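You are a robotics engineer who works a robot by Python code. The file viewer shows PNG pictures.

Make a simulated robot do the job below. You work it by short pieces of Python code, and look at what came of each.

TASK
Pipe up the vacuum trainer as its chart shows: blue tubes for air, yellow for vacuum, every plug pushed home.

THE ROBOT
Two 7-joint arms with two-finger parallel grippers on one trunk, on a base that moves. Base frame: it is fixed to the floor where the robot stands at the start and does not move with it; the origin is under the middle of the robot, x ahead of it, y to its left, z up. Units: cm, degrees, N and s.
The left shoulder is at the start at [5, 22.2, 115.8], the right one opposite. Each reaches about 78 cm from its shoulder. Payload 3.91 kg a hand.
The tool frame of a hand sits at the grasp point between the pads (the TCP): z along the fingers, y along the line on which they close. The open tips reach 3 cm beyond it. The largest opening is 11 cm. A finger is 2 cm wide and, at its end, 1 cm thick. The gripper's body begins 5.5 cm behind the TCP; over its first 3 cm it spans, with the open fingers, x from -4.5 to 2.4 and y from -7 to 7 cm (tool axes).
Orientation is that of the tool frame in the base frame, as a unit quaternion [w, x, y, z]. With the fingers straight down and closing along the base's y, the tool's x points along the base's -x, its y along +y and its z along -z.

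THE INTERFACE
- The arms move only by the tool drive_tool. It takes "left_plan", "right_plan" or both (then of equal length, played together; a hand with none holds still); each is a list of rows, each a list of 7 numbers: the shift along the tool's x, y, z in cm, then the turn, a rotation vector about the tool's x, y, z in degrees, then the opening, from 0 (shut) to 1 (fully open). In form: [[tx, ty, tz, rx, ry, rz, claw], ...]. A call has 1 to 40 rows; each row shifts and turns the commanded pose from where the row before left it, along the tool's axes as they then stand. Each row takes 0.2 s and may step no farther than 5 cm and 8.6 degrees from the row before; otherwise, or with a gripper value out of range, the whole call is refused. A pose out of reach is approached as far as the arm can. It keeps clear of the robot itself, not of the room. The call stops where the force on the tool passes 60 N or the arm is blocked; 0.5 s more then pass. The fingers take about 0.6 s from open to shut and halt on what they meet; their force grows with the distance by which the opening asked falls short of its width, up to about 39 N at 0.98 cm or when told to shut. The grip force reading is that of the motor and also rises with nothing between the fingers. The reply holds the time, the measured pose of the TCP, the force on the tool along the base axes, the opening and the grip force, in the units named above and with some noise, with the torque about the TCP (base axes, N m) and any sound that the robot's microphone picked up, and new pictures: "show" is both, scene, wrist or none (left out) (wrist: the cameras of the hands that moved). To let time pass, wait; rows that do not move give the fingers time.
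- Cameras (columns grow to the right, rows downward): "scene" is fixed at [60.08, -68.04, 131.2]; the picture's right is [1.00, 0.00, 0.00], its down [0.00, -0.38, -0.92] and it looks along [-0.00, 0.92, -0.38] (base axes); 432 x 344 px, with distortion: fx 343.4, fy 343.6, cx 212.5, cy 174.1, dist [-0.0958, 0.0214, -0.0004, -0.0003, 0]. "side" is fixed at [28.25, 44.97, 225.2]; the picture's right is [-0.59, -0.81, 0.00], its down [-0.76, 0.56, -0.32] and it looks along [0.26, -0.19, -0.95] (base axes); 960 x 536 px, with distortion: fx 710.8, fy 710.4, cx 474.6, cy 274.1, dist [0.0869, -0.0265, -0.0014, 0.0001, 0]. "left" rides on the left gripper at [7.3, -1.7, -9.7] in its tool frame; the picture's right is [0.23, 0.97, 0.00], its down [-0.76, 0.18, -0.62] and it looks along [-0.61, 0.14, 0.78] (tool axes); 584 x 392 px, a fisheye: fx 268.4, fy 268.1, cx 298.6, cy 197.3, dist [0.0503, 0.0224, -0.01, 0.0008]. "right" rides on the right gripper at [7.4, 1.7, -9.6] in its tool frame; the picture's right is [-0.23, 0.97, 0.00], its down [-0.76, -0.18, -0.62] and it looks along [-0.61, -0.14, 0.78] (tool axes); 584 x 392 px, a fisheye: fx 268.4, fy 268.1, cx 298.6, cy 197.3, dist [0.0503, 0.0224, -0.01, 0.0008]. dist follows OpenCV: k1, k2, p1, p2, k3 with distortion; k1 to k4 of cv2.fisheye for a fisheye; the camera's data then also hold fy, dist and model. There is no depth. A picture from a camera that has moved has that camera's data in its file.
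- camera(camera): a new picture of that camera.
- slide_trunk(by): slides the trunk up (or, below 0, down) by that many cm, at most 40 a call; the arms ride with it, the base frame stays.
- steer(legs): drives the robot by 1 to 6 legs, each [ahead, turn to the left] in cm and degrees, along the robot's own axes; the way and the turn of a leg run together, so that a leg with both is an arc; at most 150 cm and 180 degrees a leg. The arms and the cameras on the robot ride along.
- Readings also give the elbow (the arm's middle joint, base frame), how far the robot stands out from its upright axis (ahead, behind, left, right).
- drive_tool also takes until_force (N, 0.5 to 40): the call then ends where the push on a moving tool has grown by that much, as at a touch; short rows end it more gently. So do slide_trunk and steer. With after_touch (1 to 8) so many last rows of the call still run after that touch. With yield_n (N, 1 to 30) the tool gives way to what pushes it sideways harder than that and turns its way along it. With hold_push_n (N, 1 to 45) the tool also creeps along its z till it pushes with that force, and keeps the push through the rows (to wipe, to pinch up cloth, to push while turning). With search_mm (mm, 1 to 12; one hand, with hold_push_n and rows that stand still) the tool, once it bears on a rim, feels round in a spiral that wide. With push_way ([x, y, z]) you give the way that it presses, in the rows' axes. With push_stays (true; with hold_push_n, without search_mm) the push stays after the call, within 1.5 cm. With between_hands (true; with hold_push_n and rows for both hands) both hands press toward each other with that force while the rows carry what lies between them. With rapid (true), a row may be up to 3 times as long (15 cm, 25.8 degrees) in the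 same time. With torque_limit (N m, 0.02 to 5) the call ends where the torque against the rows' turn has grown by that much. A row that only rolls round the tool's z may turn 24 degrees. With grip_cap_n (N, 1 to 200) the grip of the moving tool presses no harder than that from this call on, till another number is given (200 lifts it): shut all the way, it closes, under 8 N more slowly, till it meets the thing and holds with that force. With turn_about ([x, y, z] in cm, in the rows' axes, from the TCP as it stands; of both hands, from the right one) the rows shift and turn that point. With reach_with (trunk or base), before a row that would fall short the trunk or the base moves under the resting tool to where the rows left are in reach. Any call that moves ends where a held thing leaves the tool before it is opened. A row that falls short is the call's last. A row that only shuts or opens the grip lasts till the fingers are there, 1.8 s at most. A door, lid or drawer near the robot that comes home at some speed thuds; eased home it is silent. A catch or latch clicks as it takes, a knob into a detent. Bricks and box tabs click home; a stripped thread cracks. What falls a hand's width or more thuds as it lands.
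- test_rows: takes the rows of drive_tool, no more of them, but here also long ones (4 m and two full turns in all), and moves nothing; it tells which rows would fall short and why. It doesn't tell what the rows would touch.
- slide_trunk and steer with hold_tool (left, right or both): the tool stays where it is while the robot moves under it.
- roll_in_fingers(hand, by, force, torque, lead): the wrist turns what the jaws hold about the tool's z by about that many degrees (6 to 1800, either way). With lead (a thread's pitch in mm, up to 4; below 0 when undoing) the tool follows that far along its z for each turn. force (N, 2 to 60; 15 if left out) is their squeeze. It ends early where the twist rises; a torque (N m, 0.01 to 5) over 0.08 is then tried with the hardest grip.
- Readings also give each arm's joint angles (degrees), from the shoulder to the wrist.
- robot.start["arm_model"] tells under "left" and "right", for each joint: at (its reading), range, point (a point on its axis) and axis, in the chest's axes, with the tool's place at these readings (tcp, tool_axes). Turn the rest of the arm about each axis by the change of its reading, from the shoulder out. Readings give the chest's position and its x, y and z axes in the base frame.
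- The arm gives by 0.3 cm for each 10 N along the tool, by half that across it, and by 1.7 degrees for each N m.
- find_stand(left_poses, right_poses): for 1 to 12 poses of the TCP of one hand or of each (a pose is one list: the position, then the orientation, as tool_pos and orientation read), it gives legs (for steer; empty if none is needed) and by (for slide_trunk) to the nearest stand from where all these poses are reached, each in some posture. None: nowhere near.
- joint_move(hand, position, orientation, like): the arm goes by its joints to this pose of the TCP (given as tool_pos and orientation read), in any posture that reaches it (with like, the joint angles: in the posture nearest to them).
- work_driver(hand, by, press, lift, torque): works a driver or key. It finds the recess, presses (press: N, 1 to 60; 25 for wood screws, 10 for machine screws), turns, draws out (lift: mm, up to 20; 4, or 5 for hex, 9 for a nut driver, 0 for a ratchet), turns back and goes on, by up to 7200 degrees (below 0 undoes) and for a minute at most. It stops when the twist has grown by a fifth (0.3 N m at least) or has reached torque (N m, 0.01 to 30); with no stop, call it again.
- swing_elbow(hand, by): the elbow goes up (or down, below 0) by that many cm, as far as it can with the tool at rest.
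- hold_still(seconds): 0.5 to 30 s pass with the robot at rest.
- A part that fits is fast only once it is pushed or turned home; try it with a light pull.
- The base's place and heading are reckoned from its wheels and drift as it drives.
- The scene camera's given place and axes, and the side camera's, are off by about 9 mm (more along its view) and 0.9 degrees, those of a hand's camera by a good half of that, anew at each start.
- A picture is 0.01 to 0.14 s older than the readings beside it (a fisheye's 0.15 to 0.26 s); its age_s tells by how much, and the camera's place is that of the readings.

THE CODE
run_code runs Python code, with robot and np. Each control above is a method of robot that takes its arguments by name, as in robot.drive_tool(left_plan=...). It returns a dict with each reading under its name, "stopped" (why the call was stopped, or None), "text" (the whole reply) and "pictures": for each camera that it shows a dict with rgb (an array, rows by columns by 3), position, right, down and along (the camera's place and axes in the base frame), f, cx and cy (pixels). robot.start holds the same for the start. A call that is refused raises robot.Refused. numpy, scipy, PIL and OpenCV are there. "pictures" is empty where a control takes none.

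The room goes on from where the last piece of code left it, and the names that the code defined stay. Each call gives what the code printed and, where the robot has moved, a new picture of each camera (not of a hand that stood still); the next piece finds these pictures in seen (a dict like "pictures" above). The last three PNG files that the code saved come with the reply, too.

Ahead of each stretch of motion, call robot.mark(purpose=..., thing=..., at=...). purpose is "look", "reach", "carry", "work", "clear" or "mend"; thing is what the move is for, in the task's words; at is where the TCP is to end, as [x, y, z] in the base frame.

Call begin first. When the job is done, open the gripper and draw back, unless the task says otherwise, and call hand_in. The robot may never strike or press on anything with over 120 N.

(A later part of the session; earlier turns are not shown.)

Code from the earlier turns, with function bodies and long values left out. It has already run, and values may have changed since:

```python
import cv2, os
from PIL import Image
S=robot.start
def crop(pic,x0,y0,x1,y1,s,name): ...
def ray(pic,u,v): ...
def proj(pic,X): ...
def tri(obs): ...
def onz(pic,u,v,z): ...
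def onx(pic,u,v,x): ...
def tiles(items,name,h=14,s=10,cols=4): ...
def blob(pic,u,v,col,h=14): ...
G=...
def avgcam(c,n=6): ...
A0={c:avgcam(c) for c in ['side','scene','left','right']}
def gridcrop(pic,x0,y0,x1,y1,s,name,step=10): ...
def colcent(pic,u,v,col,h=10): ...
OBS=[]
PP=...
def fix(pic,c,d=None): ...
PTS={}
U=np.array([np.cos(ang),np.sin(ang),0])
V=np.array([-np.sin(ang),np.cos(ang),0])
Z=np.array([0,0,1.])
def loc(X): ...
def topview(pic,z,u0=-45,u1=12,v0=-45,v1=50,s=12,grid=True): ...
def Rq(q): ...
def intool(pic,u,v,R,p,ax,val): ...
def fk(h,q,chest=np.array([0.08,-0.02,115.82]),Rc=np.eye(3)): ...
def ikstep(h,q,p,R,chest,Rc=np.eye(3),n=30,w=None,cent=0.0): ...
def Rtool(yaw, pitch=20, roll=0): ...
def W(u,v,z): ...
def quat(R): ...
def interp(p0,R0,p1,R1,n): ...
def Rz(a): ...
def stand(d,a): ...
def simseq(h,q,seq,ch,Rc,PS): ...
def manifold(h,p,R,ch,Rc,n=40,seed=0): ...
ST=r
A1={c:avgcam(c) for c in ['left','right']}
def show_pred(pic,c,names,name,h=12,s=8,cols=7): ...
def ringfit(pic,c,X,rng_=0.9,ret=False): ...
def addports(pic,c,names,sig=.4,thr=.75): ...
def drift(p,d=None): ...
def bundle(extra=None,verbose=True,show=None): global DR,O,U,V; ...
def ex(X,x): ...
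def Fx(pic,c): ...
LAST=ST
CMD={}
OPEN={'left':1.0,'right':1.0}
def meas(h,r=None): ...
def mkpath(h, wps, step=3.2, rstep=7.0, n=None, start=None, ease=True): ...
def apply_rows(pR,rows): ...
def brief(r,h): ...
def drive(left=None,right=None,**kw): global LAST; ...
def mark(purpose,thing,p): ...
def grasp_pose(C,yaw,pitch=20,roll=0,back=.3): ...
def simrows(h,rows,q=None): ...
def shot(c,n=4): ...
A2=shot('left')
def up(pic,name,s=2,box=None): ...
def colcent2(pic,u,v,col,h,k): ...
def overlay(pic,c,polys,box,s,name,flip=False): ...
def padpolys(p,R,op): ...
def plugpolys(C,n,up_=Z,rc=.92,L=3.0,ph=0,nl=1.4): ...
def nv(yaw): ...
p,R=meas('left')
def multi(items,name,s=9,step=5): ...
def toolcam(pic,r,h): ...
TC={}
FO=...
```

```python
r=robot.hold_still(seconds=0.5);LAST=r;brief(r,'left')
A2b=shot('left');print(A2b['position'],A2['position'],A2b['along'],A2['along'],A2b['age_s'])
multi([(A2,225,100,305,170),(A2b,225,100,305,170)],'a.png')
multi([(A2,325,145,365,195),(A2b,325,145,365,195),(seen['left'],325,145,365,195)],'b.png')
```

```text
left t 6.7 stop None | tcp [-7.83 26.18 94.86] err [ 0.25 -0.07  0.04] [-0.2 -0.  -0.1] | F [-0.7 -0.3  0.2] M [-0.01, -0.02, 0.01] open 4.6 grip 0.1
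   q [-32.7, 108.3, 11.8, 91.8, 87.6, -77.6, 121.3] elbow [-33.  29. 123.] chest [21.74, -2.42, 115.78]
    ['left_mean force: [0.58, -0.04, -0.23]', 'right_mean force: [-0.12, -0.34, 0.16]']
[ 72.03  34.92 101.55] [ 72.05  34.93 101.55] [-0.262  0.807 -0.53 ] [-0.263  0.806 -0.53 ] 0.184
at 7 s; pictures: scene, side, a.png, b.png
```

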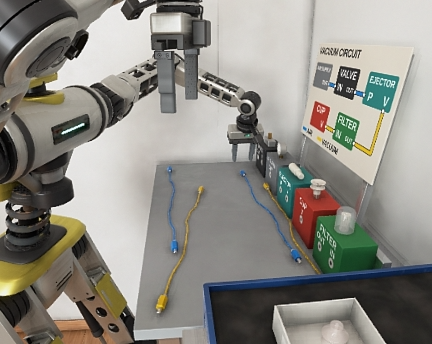

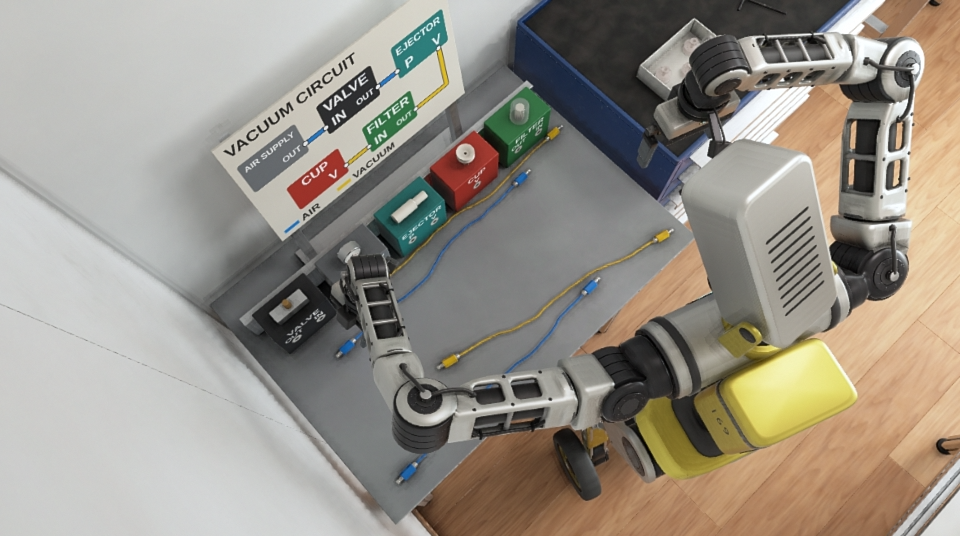

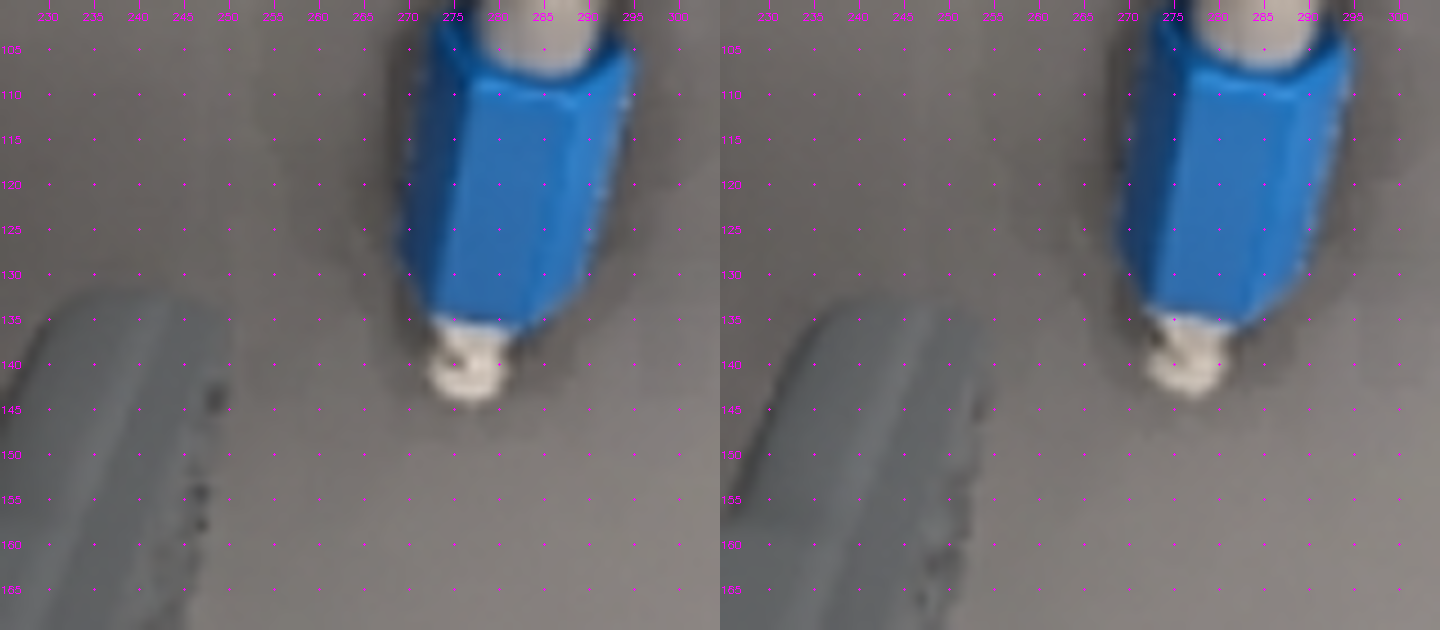

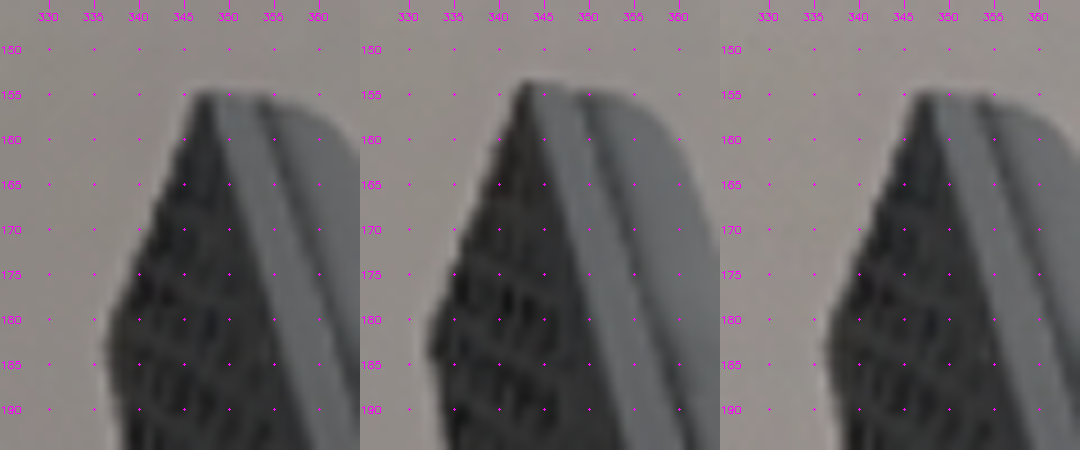

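```python
OBS[:]=[o for o in OBS if o[0] is not A2]
addports(A2b,'left',['V_OUT','V_IN'],sig=.5,thr=.7)
for n,h,k in (('B2L',30,10),('B1L',18,5),('Y1L',34,8)):
    u,v=proj(fix(A2b,'left'),PTS[n])[0];uu,vv=colcent2(A2b,u,v,n[0],h,k);print(n,u,v,uu,vv);OBS.append((A2b,'left',n,uu,vv,1.5))
FO['left']=FO['left'][:4]+[(1,-1,4.6,254.8,134.2),(1,1,4.6,342.4,153.4),(-1,1,4.6,331.8,181.5)]
def ex(X,x):
    z=[X[n][2] for n in G if n in X];P=np.array([X[n] for n in PP])
    d=P[-1]-P[0];d=d/np.linalg.norm(d);nrm=np.cross(d,Z)
    r=[(z-np.mean(z))/.06,(P[:,2]-P[:,2].mean())/.03,((P-P.mean(0))@nrm)/.03]
    for i,h in ((2,'left'),(3,'right')):
        a=np.array(FO[h]);Q=np.c_[a[:,0]*.95,a[:,1]*a[:,2]/2,np.full(len(a),3.)]
        r.append(((proj(fix(TC[h],h,x[6*i:6*i+6]),Q)-a[:,3:])/2.0).ravel())
    return np.concatenate(r)
s=bundle(ex)
for h in FO:
    for sx,sy,op,u,v in FO[h]:
        o,d=ray(fix(TC[h],h),u,v);print(h,sx,sy,op,(o+d*(3-o[2])/d[2]).round(2))
def vtool(pic,h):
    # tool pose from the camera's own pose
    def M(q):
        R=np.array([q['right'],q['down'],q['along']]).T;a,_,b=np.linalg.svd(R);return a@b
    R=M(pic)@M(TC[h]).T
    return pic['position']-R@TC[h]['position'],R
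p,R=vtool(A2b,'left');print(p,meas('left')[0],CMD['left'][0])
overlay(A2b,'left',padpolys(p,R,4.6)+plugpolys(PTS['B2L'],nv(92),rc=.81,L=2.8),(205,80,385,215),7,'a.png')
overlay(A2b,'left',plugpolys(PTS['Y1L'],nv(77),rc=.81,L=2.8),(500,20,584,100),10,'b.png')
```

```text
left V_OUT [185.4 184.6] 0.9 dv,dz 0.07 -0.01
left V_IN [177.3 136.3] 0.9 dv,dz -0.0 -0.04
B2L 281.76526588740325 120.15002150769422 281.1674325801038 119.78477344573236
B1L 474.2746934282476 218.86829466714744 473.6495285105912 218.46340772081192
Y1L 559.9498745989981 59.080173222524394 560.3801884165584 56.46787172823464
rms 0.41 drift [ 0.19 -0.24  0.16] ang 6.67
side [-0.1   0.45 -0.06 -0.38 -0.65  0.43] [0.49 0.51 0.31 0.2  0.2  0.15]
scene [-0.28 -0.6   1.2   0.84 -0.41 -0.08] [0.35 0.27 0.35 0.13 0.18 0.27]
left [ 0.17  0.07  0.15  0.25  0.1  -0.2 ] [0.06 0.06 0.09 0.13 0.13 0.12]
right [-0.51  0.82 -0.23 -0.41  0.35  0.26] [0.08 0.08 0.13 0.17 0.14 0.12]
B1L [42.31 52.45 85.87] [-33.22  36.88  85.87] [0.12 0.14 0.15]
B1R [50.1   1.75 85.88] [-31.37 -14.38  85.88] [0.13 0.12 0.15]
B2L [69.28 48.71 85.88] [-6.86 30.03 85.88] [0.09 0.14 0.15]
B2R [77.96 -1.83 85.88] [ -4.11 -21.18  85.88] [0.17 0.13 0.15]
C_V [80.98  7.74 89.66] [  0.   -12.02  89.66] [0.12 0.1  0.14]
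E_P [78.89 25.63 89.66] [ 0.    5.99 89.66] [0.09 0.1  0.14]
E_V [79.59 19.68 89.66] [ 0.    0.   89.66] [0.1  0.1  0.14]
F_IN [ 83.08 -10.13  89.66] [  0.01 -30.01  89.66] [0.16 0.11 0.14]
F_OUT [82.37 -4.15 89.66] [  0.   -23.99  89.66] [0.15 0.1  0.14]
S_OUT [77.5  37.54 89.66] [ 0.   17.98 89.66] [0.08 0.12 0.14]
V_IN [76.1  49.49 89.67] [ 0.   30.02 89.67] [0.08 0.14 0.14]
V_OUT [75.41 55.48 89.67] [ 0.01 36.04 89.67] [0.08 0.17 0.14]
Y1L [54.8  33.81 85.87] [-22.97  16.92  85.87] [0.09 0.09 0.14]
Y1R [ 49.92 -17.17  85.86] [-33.75 -33.16  85.86] [0.15 0.13 0.15]
Y2L [76.21 36.79 85.87] [-1.37 17.39 85.87] [0.12 0.13 0.15]
Y2R [ 82.37 -14.07  85.88] [ -1.15 -33.85  85.88] [0.21 0.15 0.15]
left 1 -1 10.97 [ 0.99 -5.55  3.  ]
left -1 -1 10.97 [-0.9  -5.54  3.  ]
left 1 1 10.97 [0.97 5.52 3.  ]
left -1 1 10.97 [-0.89  5.56  3.  ]
left 1 -1 4.6 [ 1.02 -2.39  3.  ]
left 1 1 4.6 [0.97 2.34 3.  ]
left -1 1 4.6 [-0.92  2.34  3.  ]
right 1 -1 11.01 [ 0.96 -5.51  3.  ]
right -1 -1 11.01 [-0.97 -5.51  3.  ]
right 1 1 11.01 [0.99 5.57 3.  ]
right -1 1 11.01 [-0.96  5.58  3.  ]
[68.839 44.693 94.936] [68.76 44.78 94.86] [68.5   44.822 94.818]
at 7 s; pictures: a.png, b.png
```

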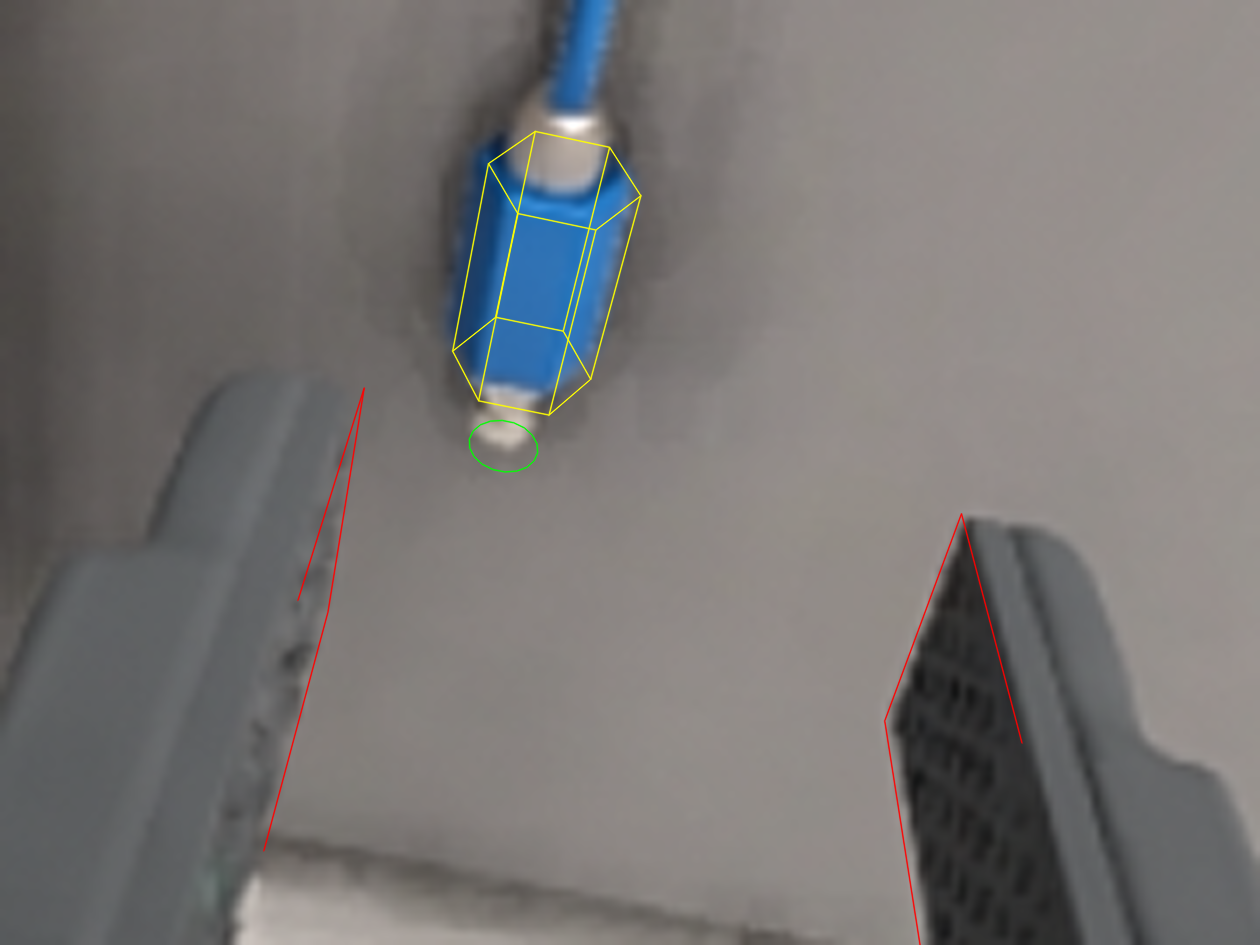

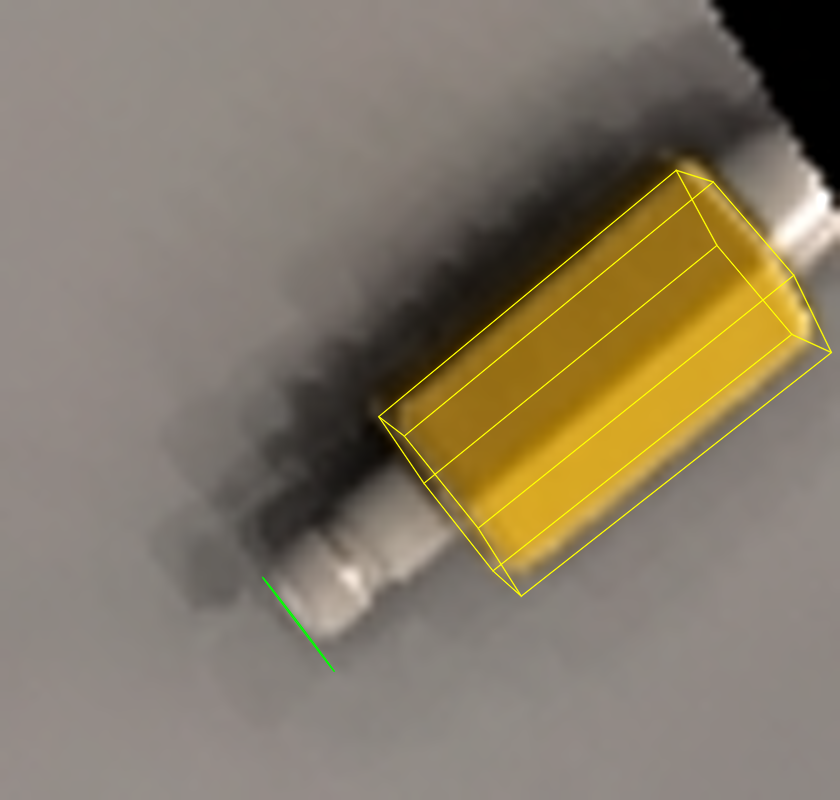

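```python
PITCH=15;GOFF=2.6
def still(h,n=1,op=None): return [[0,0,0,0,0,0,float(OPEN[h] if op is None else op)]]*n
def sync(h,pic=None):
    pic=pic or robot.camera(camera=h)['pictures'][h];CMD[h]=vtool(pic,h);return CMD[h]
def line(h,d,n,op=None,start=None):
    R=(start or CMD[h])[1];s=R.T@np.array(d,float)/n
    return [[*map(float,s),0,0,0,float(OPEN[h] if op is None else op)]]*n
sync('left',A2b)
pg,Rg=grasp_pose(PTS['B2L'],92,PITCH,back=.25)
mark('reach','far blue tube, left plug',pg)
r=drive(left=mkpath('left',[(pg+3.5*Z-0.6*nv(92),Rg,.32),(pg+.8*Z,Rg,.32)],step=2.2))
r=drive(left=line('left',-1.3*Z,7),until_force=2.5)
A3=shot('left');p,R=vtool(A3,'left');print(loc(p),loc(pg),'lowest corner z',(p+R@[.95,0,3])[2])
overlay(A3,'left',padpolys(p,R,r['left_opening'])+plugpolys(PTS['B2L'],nv(92),rc=.8,L=2.7),(225,80,375,215),7,'a.png')
```

```text
left t 8.3 stop None | tcp [-6.92 29.26 89.03] err [-0.08  0.15 -0.16] [ 0.2  0.1 -0.1] | F [-0.   1.6 -0.1] M [0.0, -0.01, 0.01] open 3.55 grip 0.0
   q [-45.7, 107.2, 14.7, 81.9, 92.6, -66.0, 113.3] elbow [-32.  28. 121.] chest [21.73, -2.42, 115.78]
    ["left joints allow a turn about the tool's z of: [280.0, -60.0]"]
left t 10.3 stop stopped in row 7 (left hand): the force on the tool changed by as much as was asked; the commanded pose now lies on the row's line, as far along as the tool got | tcp [-6.88 29.25 88.09] err [-0.05  0.14  0.2 ] [ 0.2  0.1 -0.1] | F [ 0.1 -0.1  0.5] M [0.01, -0.02, 0.02] open 3.55 grip 0.0
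   q [-48.4, 107.9, 15.2, 81.2, 93.3, -64.1, 113.5] elbow [-31.  28. 121.] chest [21.73, -2.42, 115.77]
    ["left joints allow a turn about the tool's z of: [280.0, -60.0]", "stopped in row 7 (left hand): the force on the tool changed by as much as was asked; the commanded pose now lies on the row's line, as far along as the tool got"]
[-6.927 29.344 88.19 ] [-6.83  29.108 88.392] lowest corner z 85.04635047179329
at 10 s; pictures: scene, left, side, a.png
```

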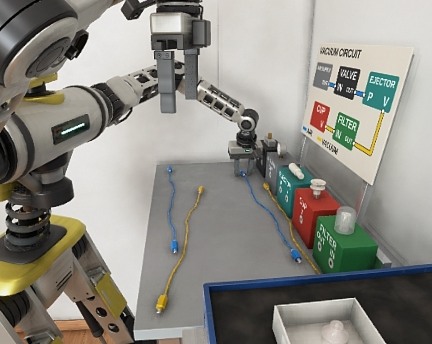

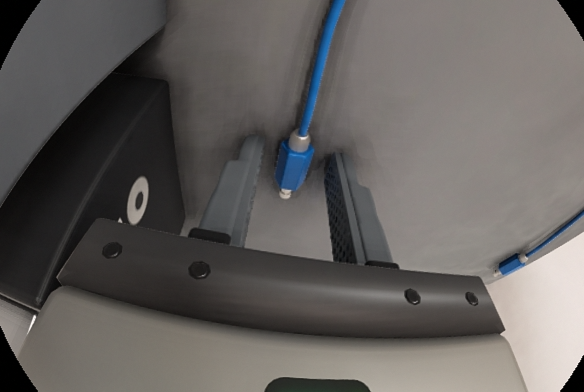

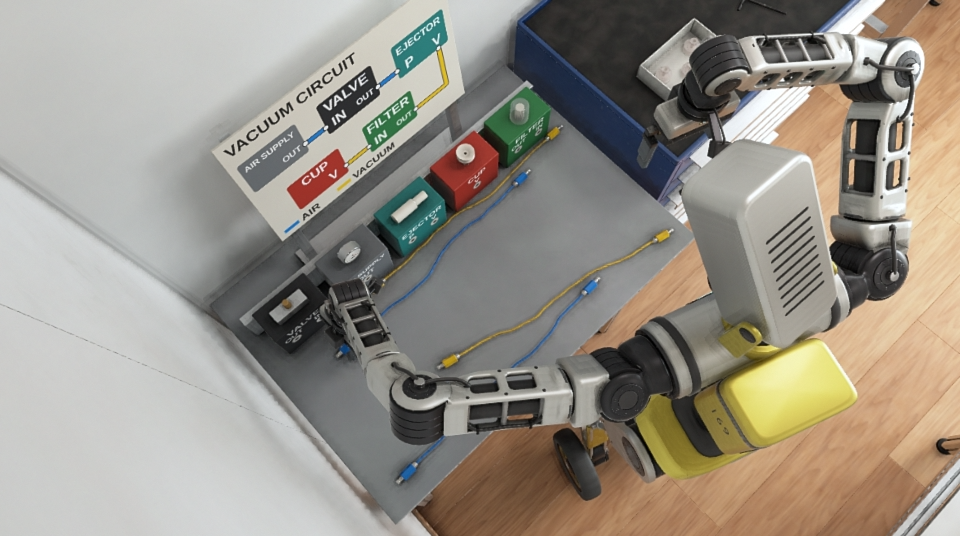

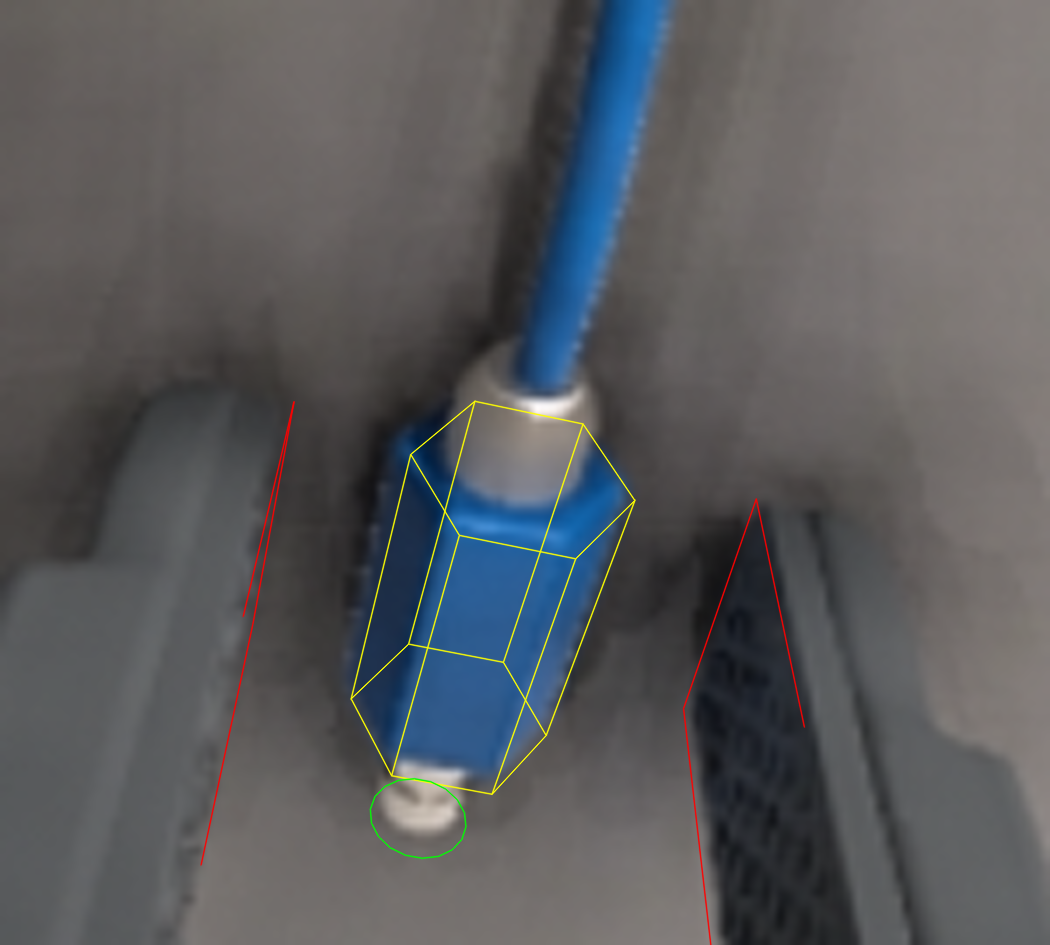

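```python
ZT=85.05
sync('left',A3)
r=drive(left=line('left',.08*Z-.22*nv(92),1)+still('left',1,0.0))
def port_pose(n,gap,pitch=PITCH,roll=0,tip=None):
    # tool pose that has the nose tip this far before the port; tip = nose tip in tool axes
    R=Rtool(0,pitch,roll)
    if tip is None: tip=np.array([0,0,GOFF])+(2.65+.25)*(R.T@U)
    return PTS[n]-gap*U-R@tip,R
pi,Ri=port_pose('V_IN',1.6)
mark('carry','far blue tube, left plug to VALVE IN',pi)
p0=CMD['left'][0]
rows=mkpath('left',[(p0+3*Z-.5*U,Rtool(80,PITCH),0),(W(-7.3,29.8,92.3),Rtool(30,PITCH),0),(pi,Ri,0)])+still('left',1,0)
r=drive(left=rows)
A4=shot('left');p,R=vtool(A4,'left');print(loc(p))
up(A4,'a.png')
Cp=p+R@[0,0,GOFF]+.25*U
overlay(A4,'left',padpolys(p,R,r['left_opening'])+plugpolys(Cp,U,rc=.8,L=2.7,ph=30),(225,90,375,235),7,'b.png')
```

```text
left t 10.9 stop None | tcp [-6.97 29.08 88.16] err [-0.05 -0.05 -0.11] [ 0.1 -0.1 -0.1] | F [-0.3  1.1 -0.5] M [0.02, 0.02, -0.03] open 1.54 grip 39.1
   q [-48.1, 107.8, 15.1, 81.7, 93.0, -64.2, 113.9] elbow [-31.  28. 121.] chest [21.74, -2.42, 115.78]
    ["left joints allow a turn about the tool's z of: [280.0, -60.0]"]
left t 14.2 stop None | tcp [-5.38 30.12 92.03] err [-0.2   0.1  -0.15] [-0.1 -0.1  0. ] | F [ 0.3 -0.9 -0.8] M [-0.02, 0.04, -0.02] open 1.53 grip 38.2
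   q [-18.7, 78.9, 20.3, 83.6, 77.3, -75.2, 8.4] elbow [-39.  32. 111.] chest [21.75, -2.38, 116.2]
    ["left joints allow a turn about the tool's z of: [180.0, -250.0]"]
[-5.127 30.154 92.125]
at 14 s; pictures: scene, left, side, a.png, b.png
```

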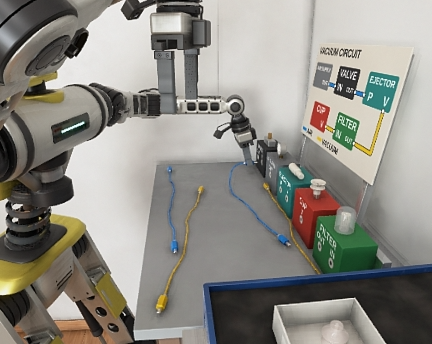

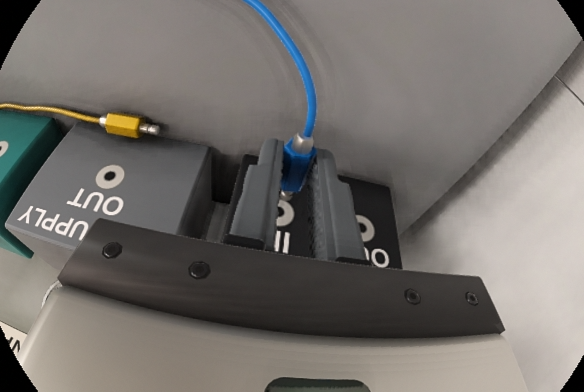

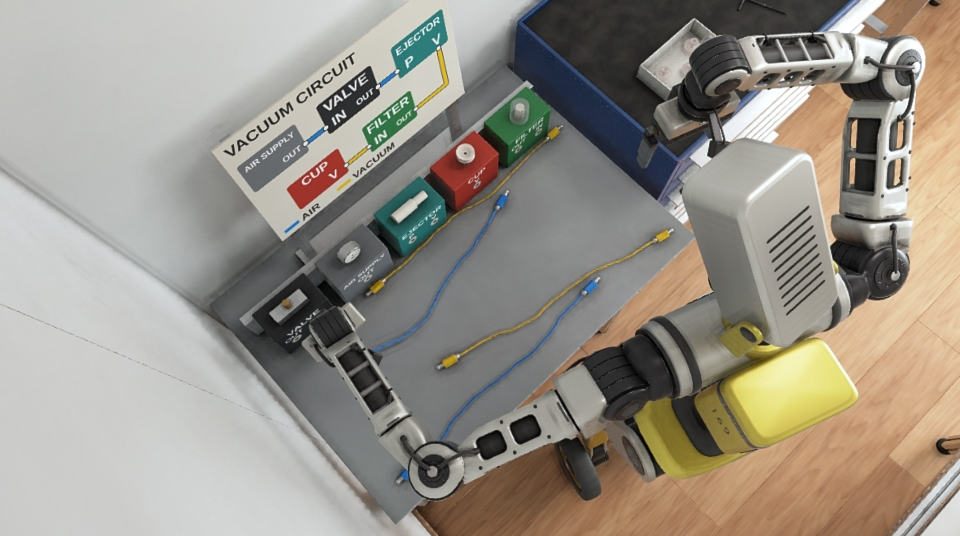

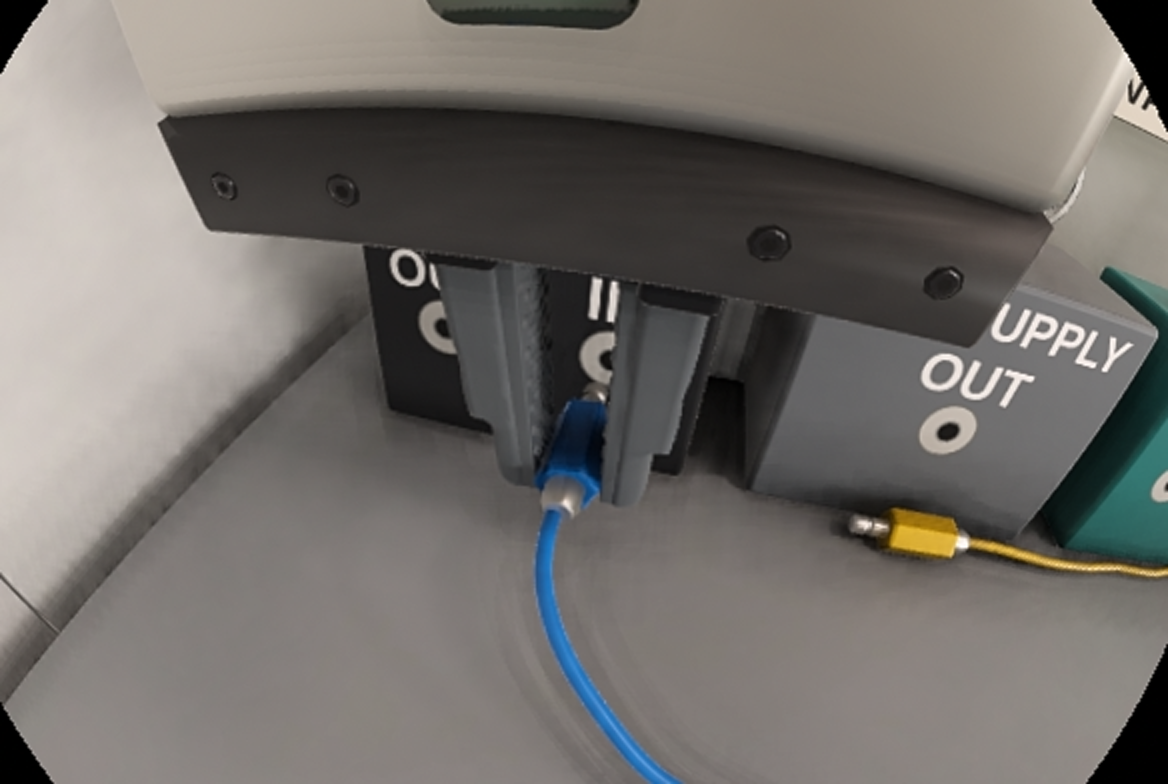

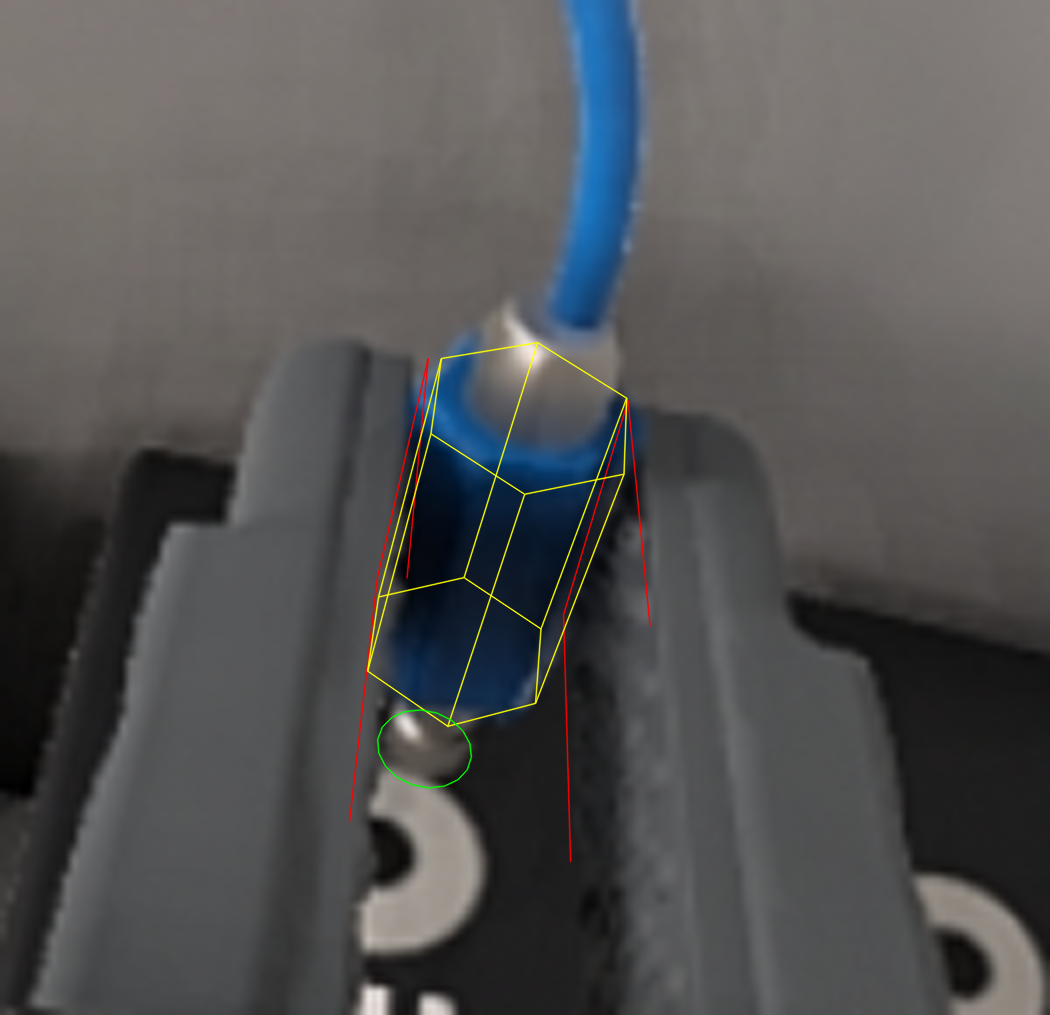

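```python
def ringfit2(pic,c,X,rng_=.6,ro=.9,ri=.37):
    # robust to partly hidden rings: matches edges by radial gradient
    p=fix(pic,c);g=cv2.GaussianBlur(pic['rgb'].min(2).astype(np.float32),(0,0),.6)
    a=np.radians(np.arange(0,360,8));D=-np.outer(np.cos(a),V)+np.outer(np.sin(a),Z)
    def samp(Q):
        uv=proj(p,Q).astype(np.float32);return cv2.remap(g,uv[:,0][None],uv[:,1][None],cv2.INTER_LINEAR)[0]
    def sc(dv,dz):
        C=X+dv*V+dz*Z;e=.07
        return np.clip(samp(C+(ro-e)*D)-samp(C+(ro+e)*D),0,None).mean()+.5*np.clip(samp(C+(ri+e)*D)-samp(C+(ri-e)*D),0,None).mean()
    best=max((sc(dv,dz),dv,dz) for dv in np.arange(-rng_,rng_+.01,.06) for dz in np.arange(-rng_,rng_+.01,.06))
    best=max((sc(dv,dz),dv,dz) for dv in best[1]+np.arange(-.06,.061,.015) for dz in best[2]+np.arange(-.06,.061,.015))
    Xn=X+best[1]*V+best[2]*Z
    return proj(p,Xn)[0],best,Xn
def circ(C,r,n=None):
    a=np.radians(np.arange(0,361,10));return C+r*(np.outer(np.cos(a),V)+np.outer(np.sin(a),Z))
polys=[]
for n in ('V_IN','V_OUT','S_OUT'):
    uv,b,Xn=ringfit2(A4,'left',PTS[n]);print(n,uv.round(1),np.round(b,2));polys+=[(circ(Xn,.9),(255,0,0)),(circ(Xn,.37),(255,0,0))]
    OBS.append((A4,'left',n,uv[0],uv[1],.6))
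overlay(A4,'left',polys,(80,140,390,250),4,'a.png')
s=bundle(ex,show=['V_IN','V_OUT','S_OUT','B1L','Y1L'])
p,R=vtool(A4,'left')
def plugmodel(C,n):
    n=n/np.linalg.norm(n);l=np.cross(Z,n);l/=np.linalg.norm(l);w=np.cross(n,l)
    a=np.radians(np.arange(0,361,15));ring=np.outer(np.cos(a),l)+np.outer(np.sin(a),w)
    return [(C+s_*n+r_*ring,col) for s_,r_,col in ((-1.35,.78,(255,255,0)),(1.35,.78,(255,255,0)),(2.65,.35,(0,255,0)),(-2.15,.48,(255,0,255)))]
Cp=p+R@[0,0,2.5]+.25*U
overlay(A4,'left',plugmodel(Cp,U),(260,115,335,215),10,'b.png')
overlay(A2b,'left',plugmodel(PTS['Y1L'],nv(77)),(500,20,584,100),10,'c.png')
print('tip',loc(Cp+2.65*U),'port',loc(PTS['V_IN']))
```

```text
V_IN [280.  211.8] [53.49  0.09  0.16]
V_OUT [362.6 227.6] [50.43 -0.12  0.27]
S_OUT [109.  174.8] [51.88 -0.12 -0.15]
rms 0.51 drift [ 0.19 -0.21  0.11] ang 6.64
side [-0.1   0.45 -0.02 -0.37 -0.65  0.4 ] [0.49 0.51 0.24 0.2  0.2  0.15]
scene [-0.26 -0.63  1.25  0.85 -0.42 -0.14] [0.34 0.26 0.33 0.13 0.18 0.27]
left [ 0.15  0.06  0.14  0.23  0.12 -0.26] [0.05 0.06 0.07 0.12 0.11 0.12]
right [-0.52  0.81 -0.24 -0.45  0.37  0.26] [0.08 0.08 0.13 0.18 0.14 0.11]
B1L [42.35 52.43 85.91] [-33.2   36.86  85.91] [0.1  0.12 0.12]
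S_OUT [77.49 37.5  89.7 ] [-0.02 17.96 89.7 ] [0.06 0.07 0.09]
V_IN [76.12 49.51 89.73] [ 0.01 30.05 89.73] [0.06 0.07 0.08]
V_OUT [75.43 55.41 89.76] [ 0.01 35.98 89.76] [0.07 0.08 0.09]
Y1L [54.84 33.8  85.9 ] [-22.95  16.91  85.9 ] [0.08 0.08 0.11]
tip [-1.593 30.166 89.709] port [ 0.011 30.045 89.732]
at 14 s; pictures: a.png, b.png, c.png
```

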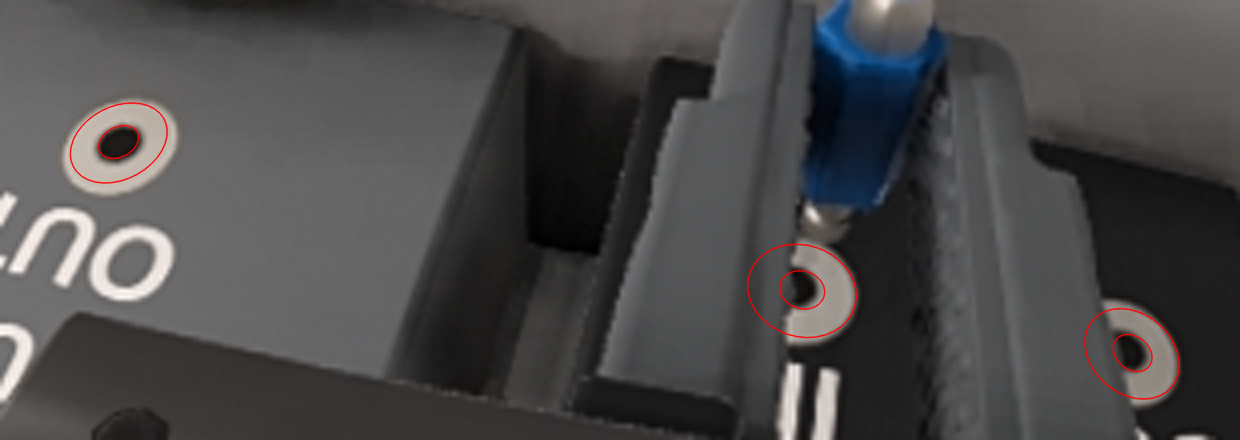

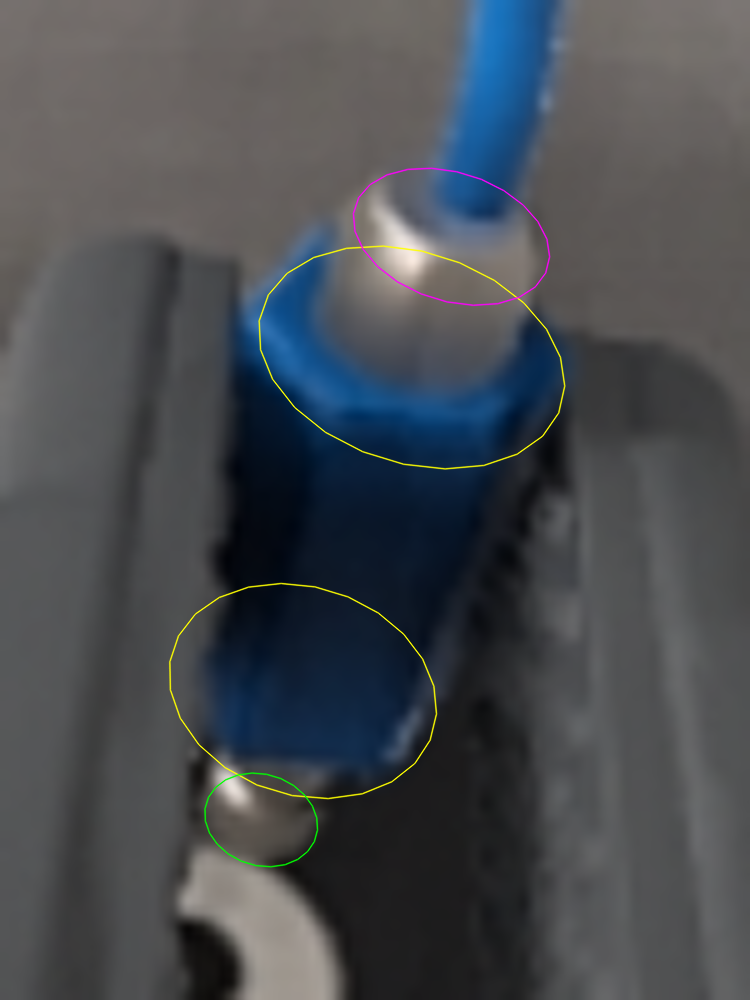

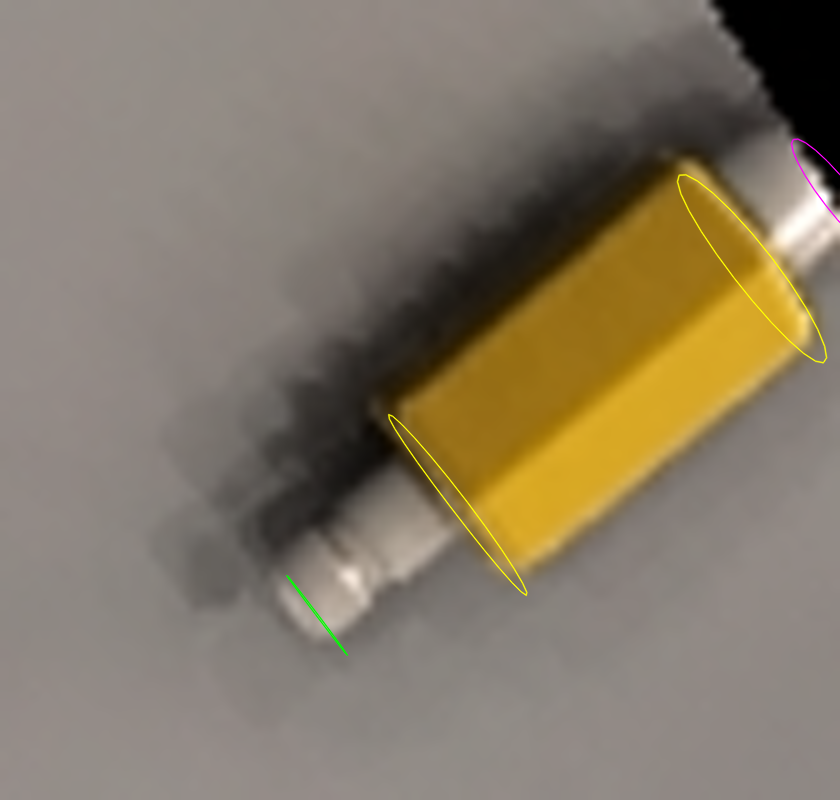

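```python
OBS[:]=[o for o in OBS if o[0] is not A4]
polys=[];LOCAL={}
for n in ('V_IN','V_OUT','S_OUT'):
    uv,b,Xn=ringfit2(A4,'left',PTS[n],ro=1.0,ri=.36);print(n,uv.round(1),np.round(b,2));polys+=[(circ(Xn,1.0),(255,0,0)),(circ(Xn,.36),(255,0,0))]
    OBS.append((A4,'left',n,uv[0],uv[1],.6))
overlay(A4,'left',polys,(80,140,390,250),4,'a.png')
s=bundle(ex,show=['V_IN','V_OUT','S_OUT'])
uv,b,Xn=ringfit2(A4,'left',PTS['V_IN'],ro=1.0,ri=.36)
p,R=sync('left',A4)
tip=p+R@[0,0,2.52]+2.88*U
print('tip',loc(tip),'port',loc(Xn))
d=Xn-tip;lat=d-(d@U)*U;print(lat@V,lat[2])
assert np.linalg.norm(lat)<.5
mark('work','push the blue plug into VALVE IN',p+d+1.3*U)
r=drive(left=line('left',lat+.9*U,2)+line('left',2.2*U,11),until_force=5)
A5=shot('left');p,R=vtool(A5,'left');print('tip',loc(p+R@[0,0,2.52]+2.88*U))
up(A5,'b.png',s=6,box=(225,110,375,240))
```

```text
V_IN [278.6 211.7] [63.82 -0.03  0.1 ]
V_OUT [361.5 227.6] [58.54 -0.14  0.18]
S_OUT [109.4 175.8] [78.29 -0.02 -0.09]
rms 0.48 drift [ 0.2  -0.19  0.1 ] ang 6.61
side [-0.11  0.46 -0.   -0.36 -0.62  0.43] [0.49 0.51 0.24 0.2  0.2  0.15]
scene [-0.3  -0.64  1.22  0.85 -0.41 -0.11] [0.34 0.26 0.33 0.13 0.18 0.27]
left [ 0.18  0.06  0.09  0.22  0.05 -0.24] [0.05 0.06 0.07 0.12 0.11 0.12]
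right [-0.52  0.81 -0.27 -0.45  0.34  0.28] [0.08 0.08 0.13 0.17 0.14 0.11]
S_OUT [77.5  37.48 89.73] [-0.01 17.97 89.73] [0.06 0.07 0.09]
V_IN [76.14 49.45 89.76] [ 0.01 30.02 89.76] [0.06 0.06 0.08]
V_OUT [75.45 55.36 89.79] [ 0.01 35.97 89.79] [0.07 0.08 0.09]
tip [-1.62  30.199 89.69 ] port [ 0.007 30.063 89.835]
-0.13598509507155 0.14497502634696957
left t 16.9 stop stopped in row 11 (left hand): the force on the tool changed by as much as was asked; the commanded pose now lies on the row's line, as far along as the tool got | tcp [-2.96 30.06 92.19] err [-0.91  0.   -0.08] [ 0.1  0.  -0.1] | F [ 1.8  1.8 -0.4] M [0.05, -0.04, 0.06] open 1.53 grip 38.7
   q [-26.8, 97.8, 8.1, 77.7, 99.0, -58.4, 7.6] elbow [-35.  31. 119.] chest [21.77, -2.38, 115.47]
    ["left joints allow a turn about the tool's z of: [180.0, -190.0]", "stopped in row 11 (left hand): the force on the tool changed by as much as was asked; the commanded pose now lies on the row's line, as far along as the tool got"]
tip [ 0.523 29.999 89.637]
at 17 s; pictures: scene, left, side, a.png, b.png
```

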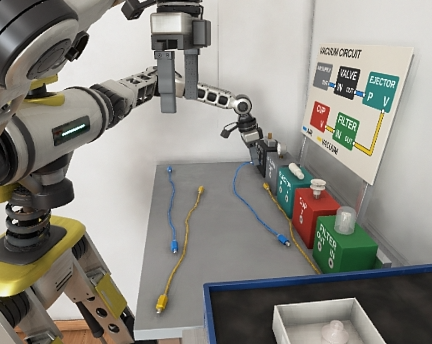

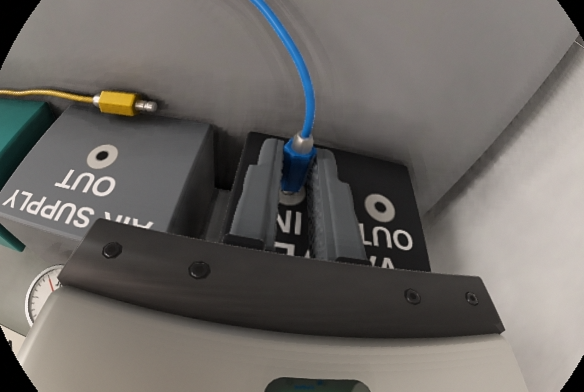

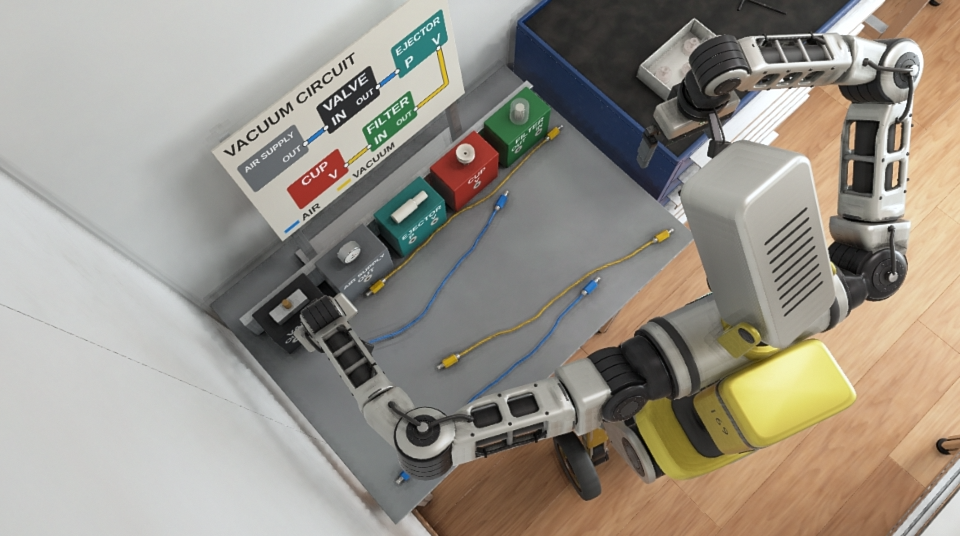

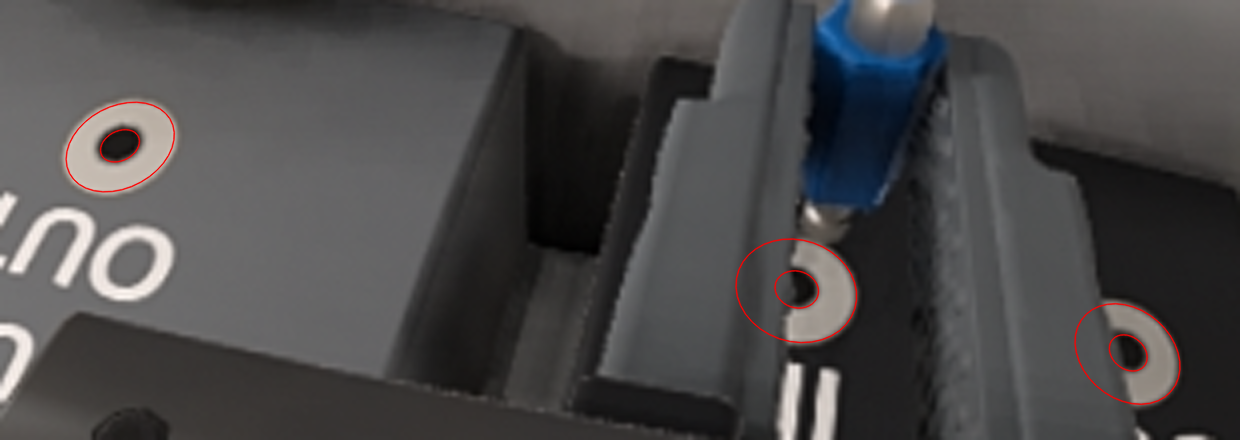

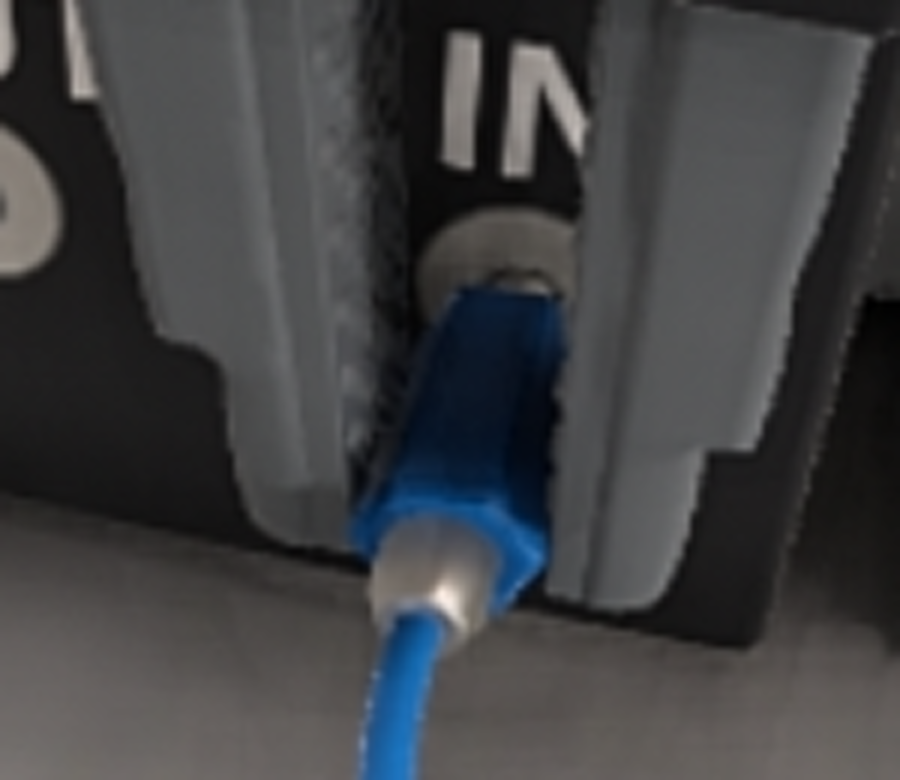

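```python
sync('left',A5)
r=drive(left=line('left',1.5*U,8),until_force=20)
A6=shot('left');p,R=vtool(A6,'left');print('tip',loc(p+R@[0,0,2.52]+2.88*U))
up(A6,'b.png',s=6,box=(225,110,375,240))
gridcrop(avgcam('scene'),225,125,295,195,12,'a.png')
```

```text
left t 18.9 stop None | tcp [-2.11 30.04 92.23] err [-0.61  0.05  0.16] [-0.   0.4  0.1] | F [-13.2   1.2   2.9] M [0.03, 0.19, 0.03] open 1.53 grip 39.2
   q [-35.1, 102.0, 11.6, 74.6, 105.1, -55.7, 5.7] elbow [-34.  30. 120.] chest [21.63, -2.36, 115.59]
    ["left joints allow a turn about the tool's z of: [170.0, -190.0]", 'heard: snap']
tip [ 1.372 30.076 89.799]
at 19 s; pictures: scene, left, side, b.png, a.png
```

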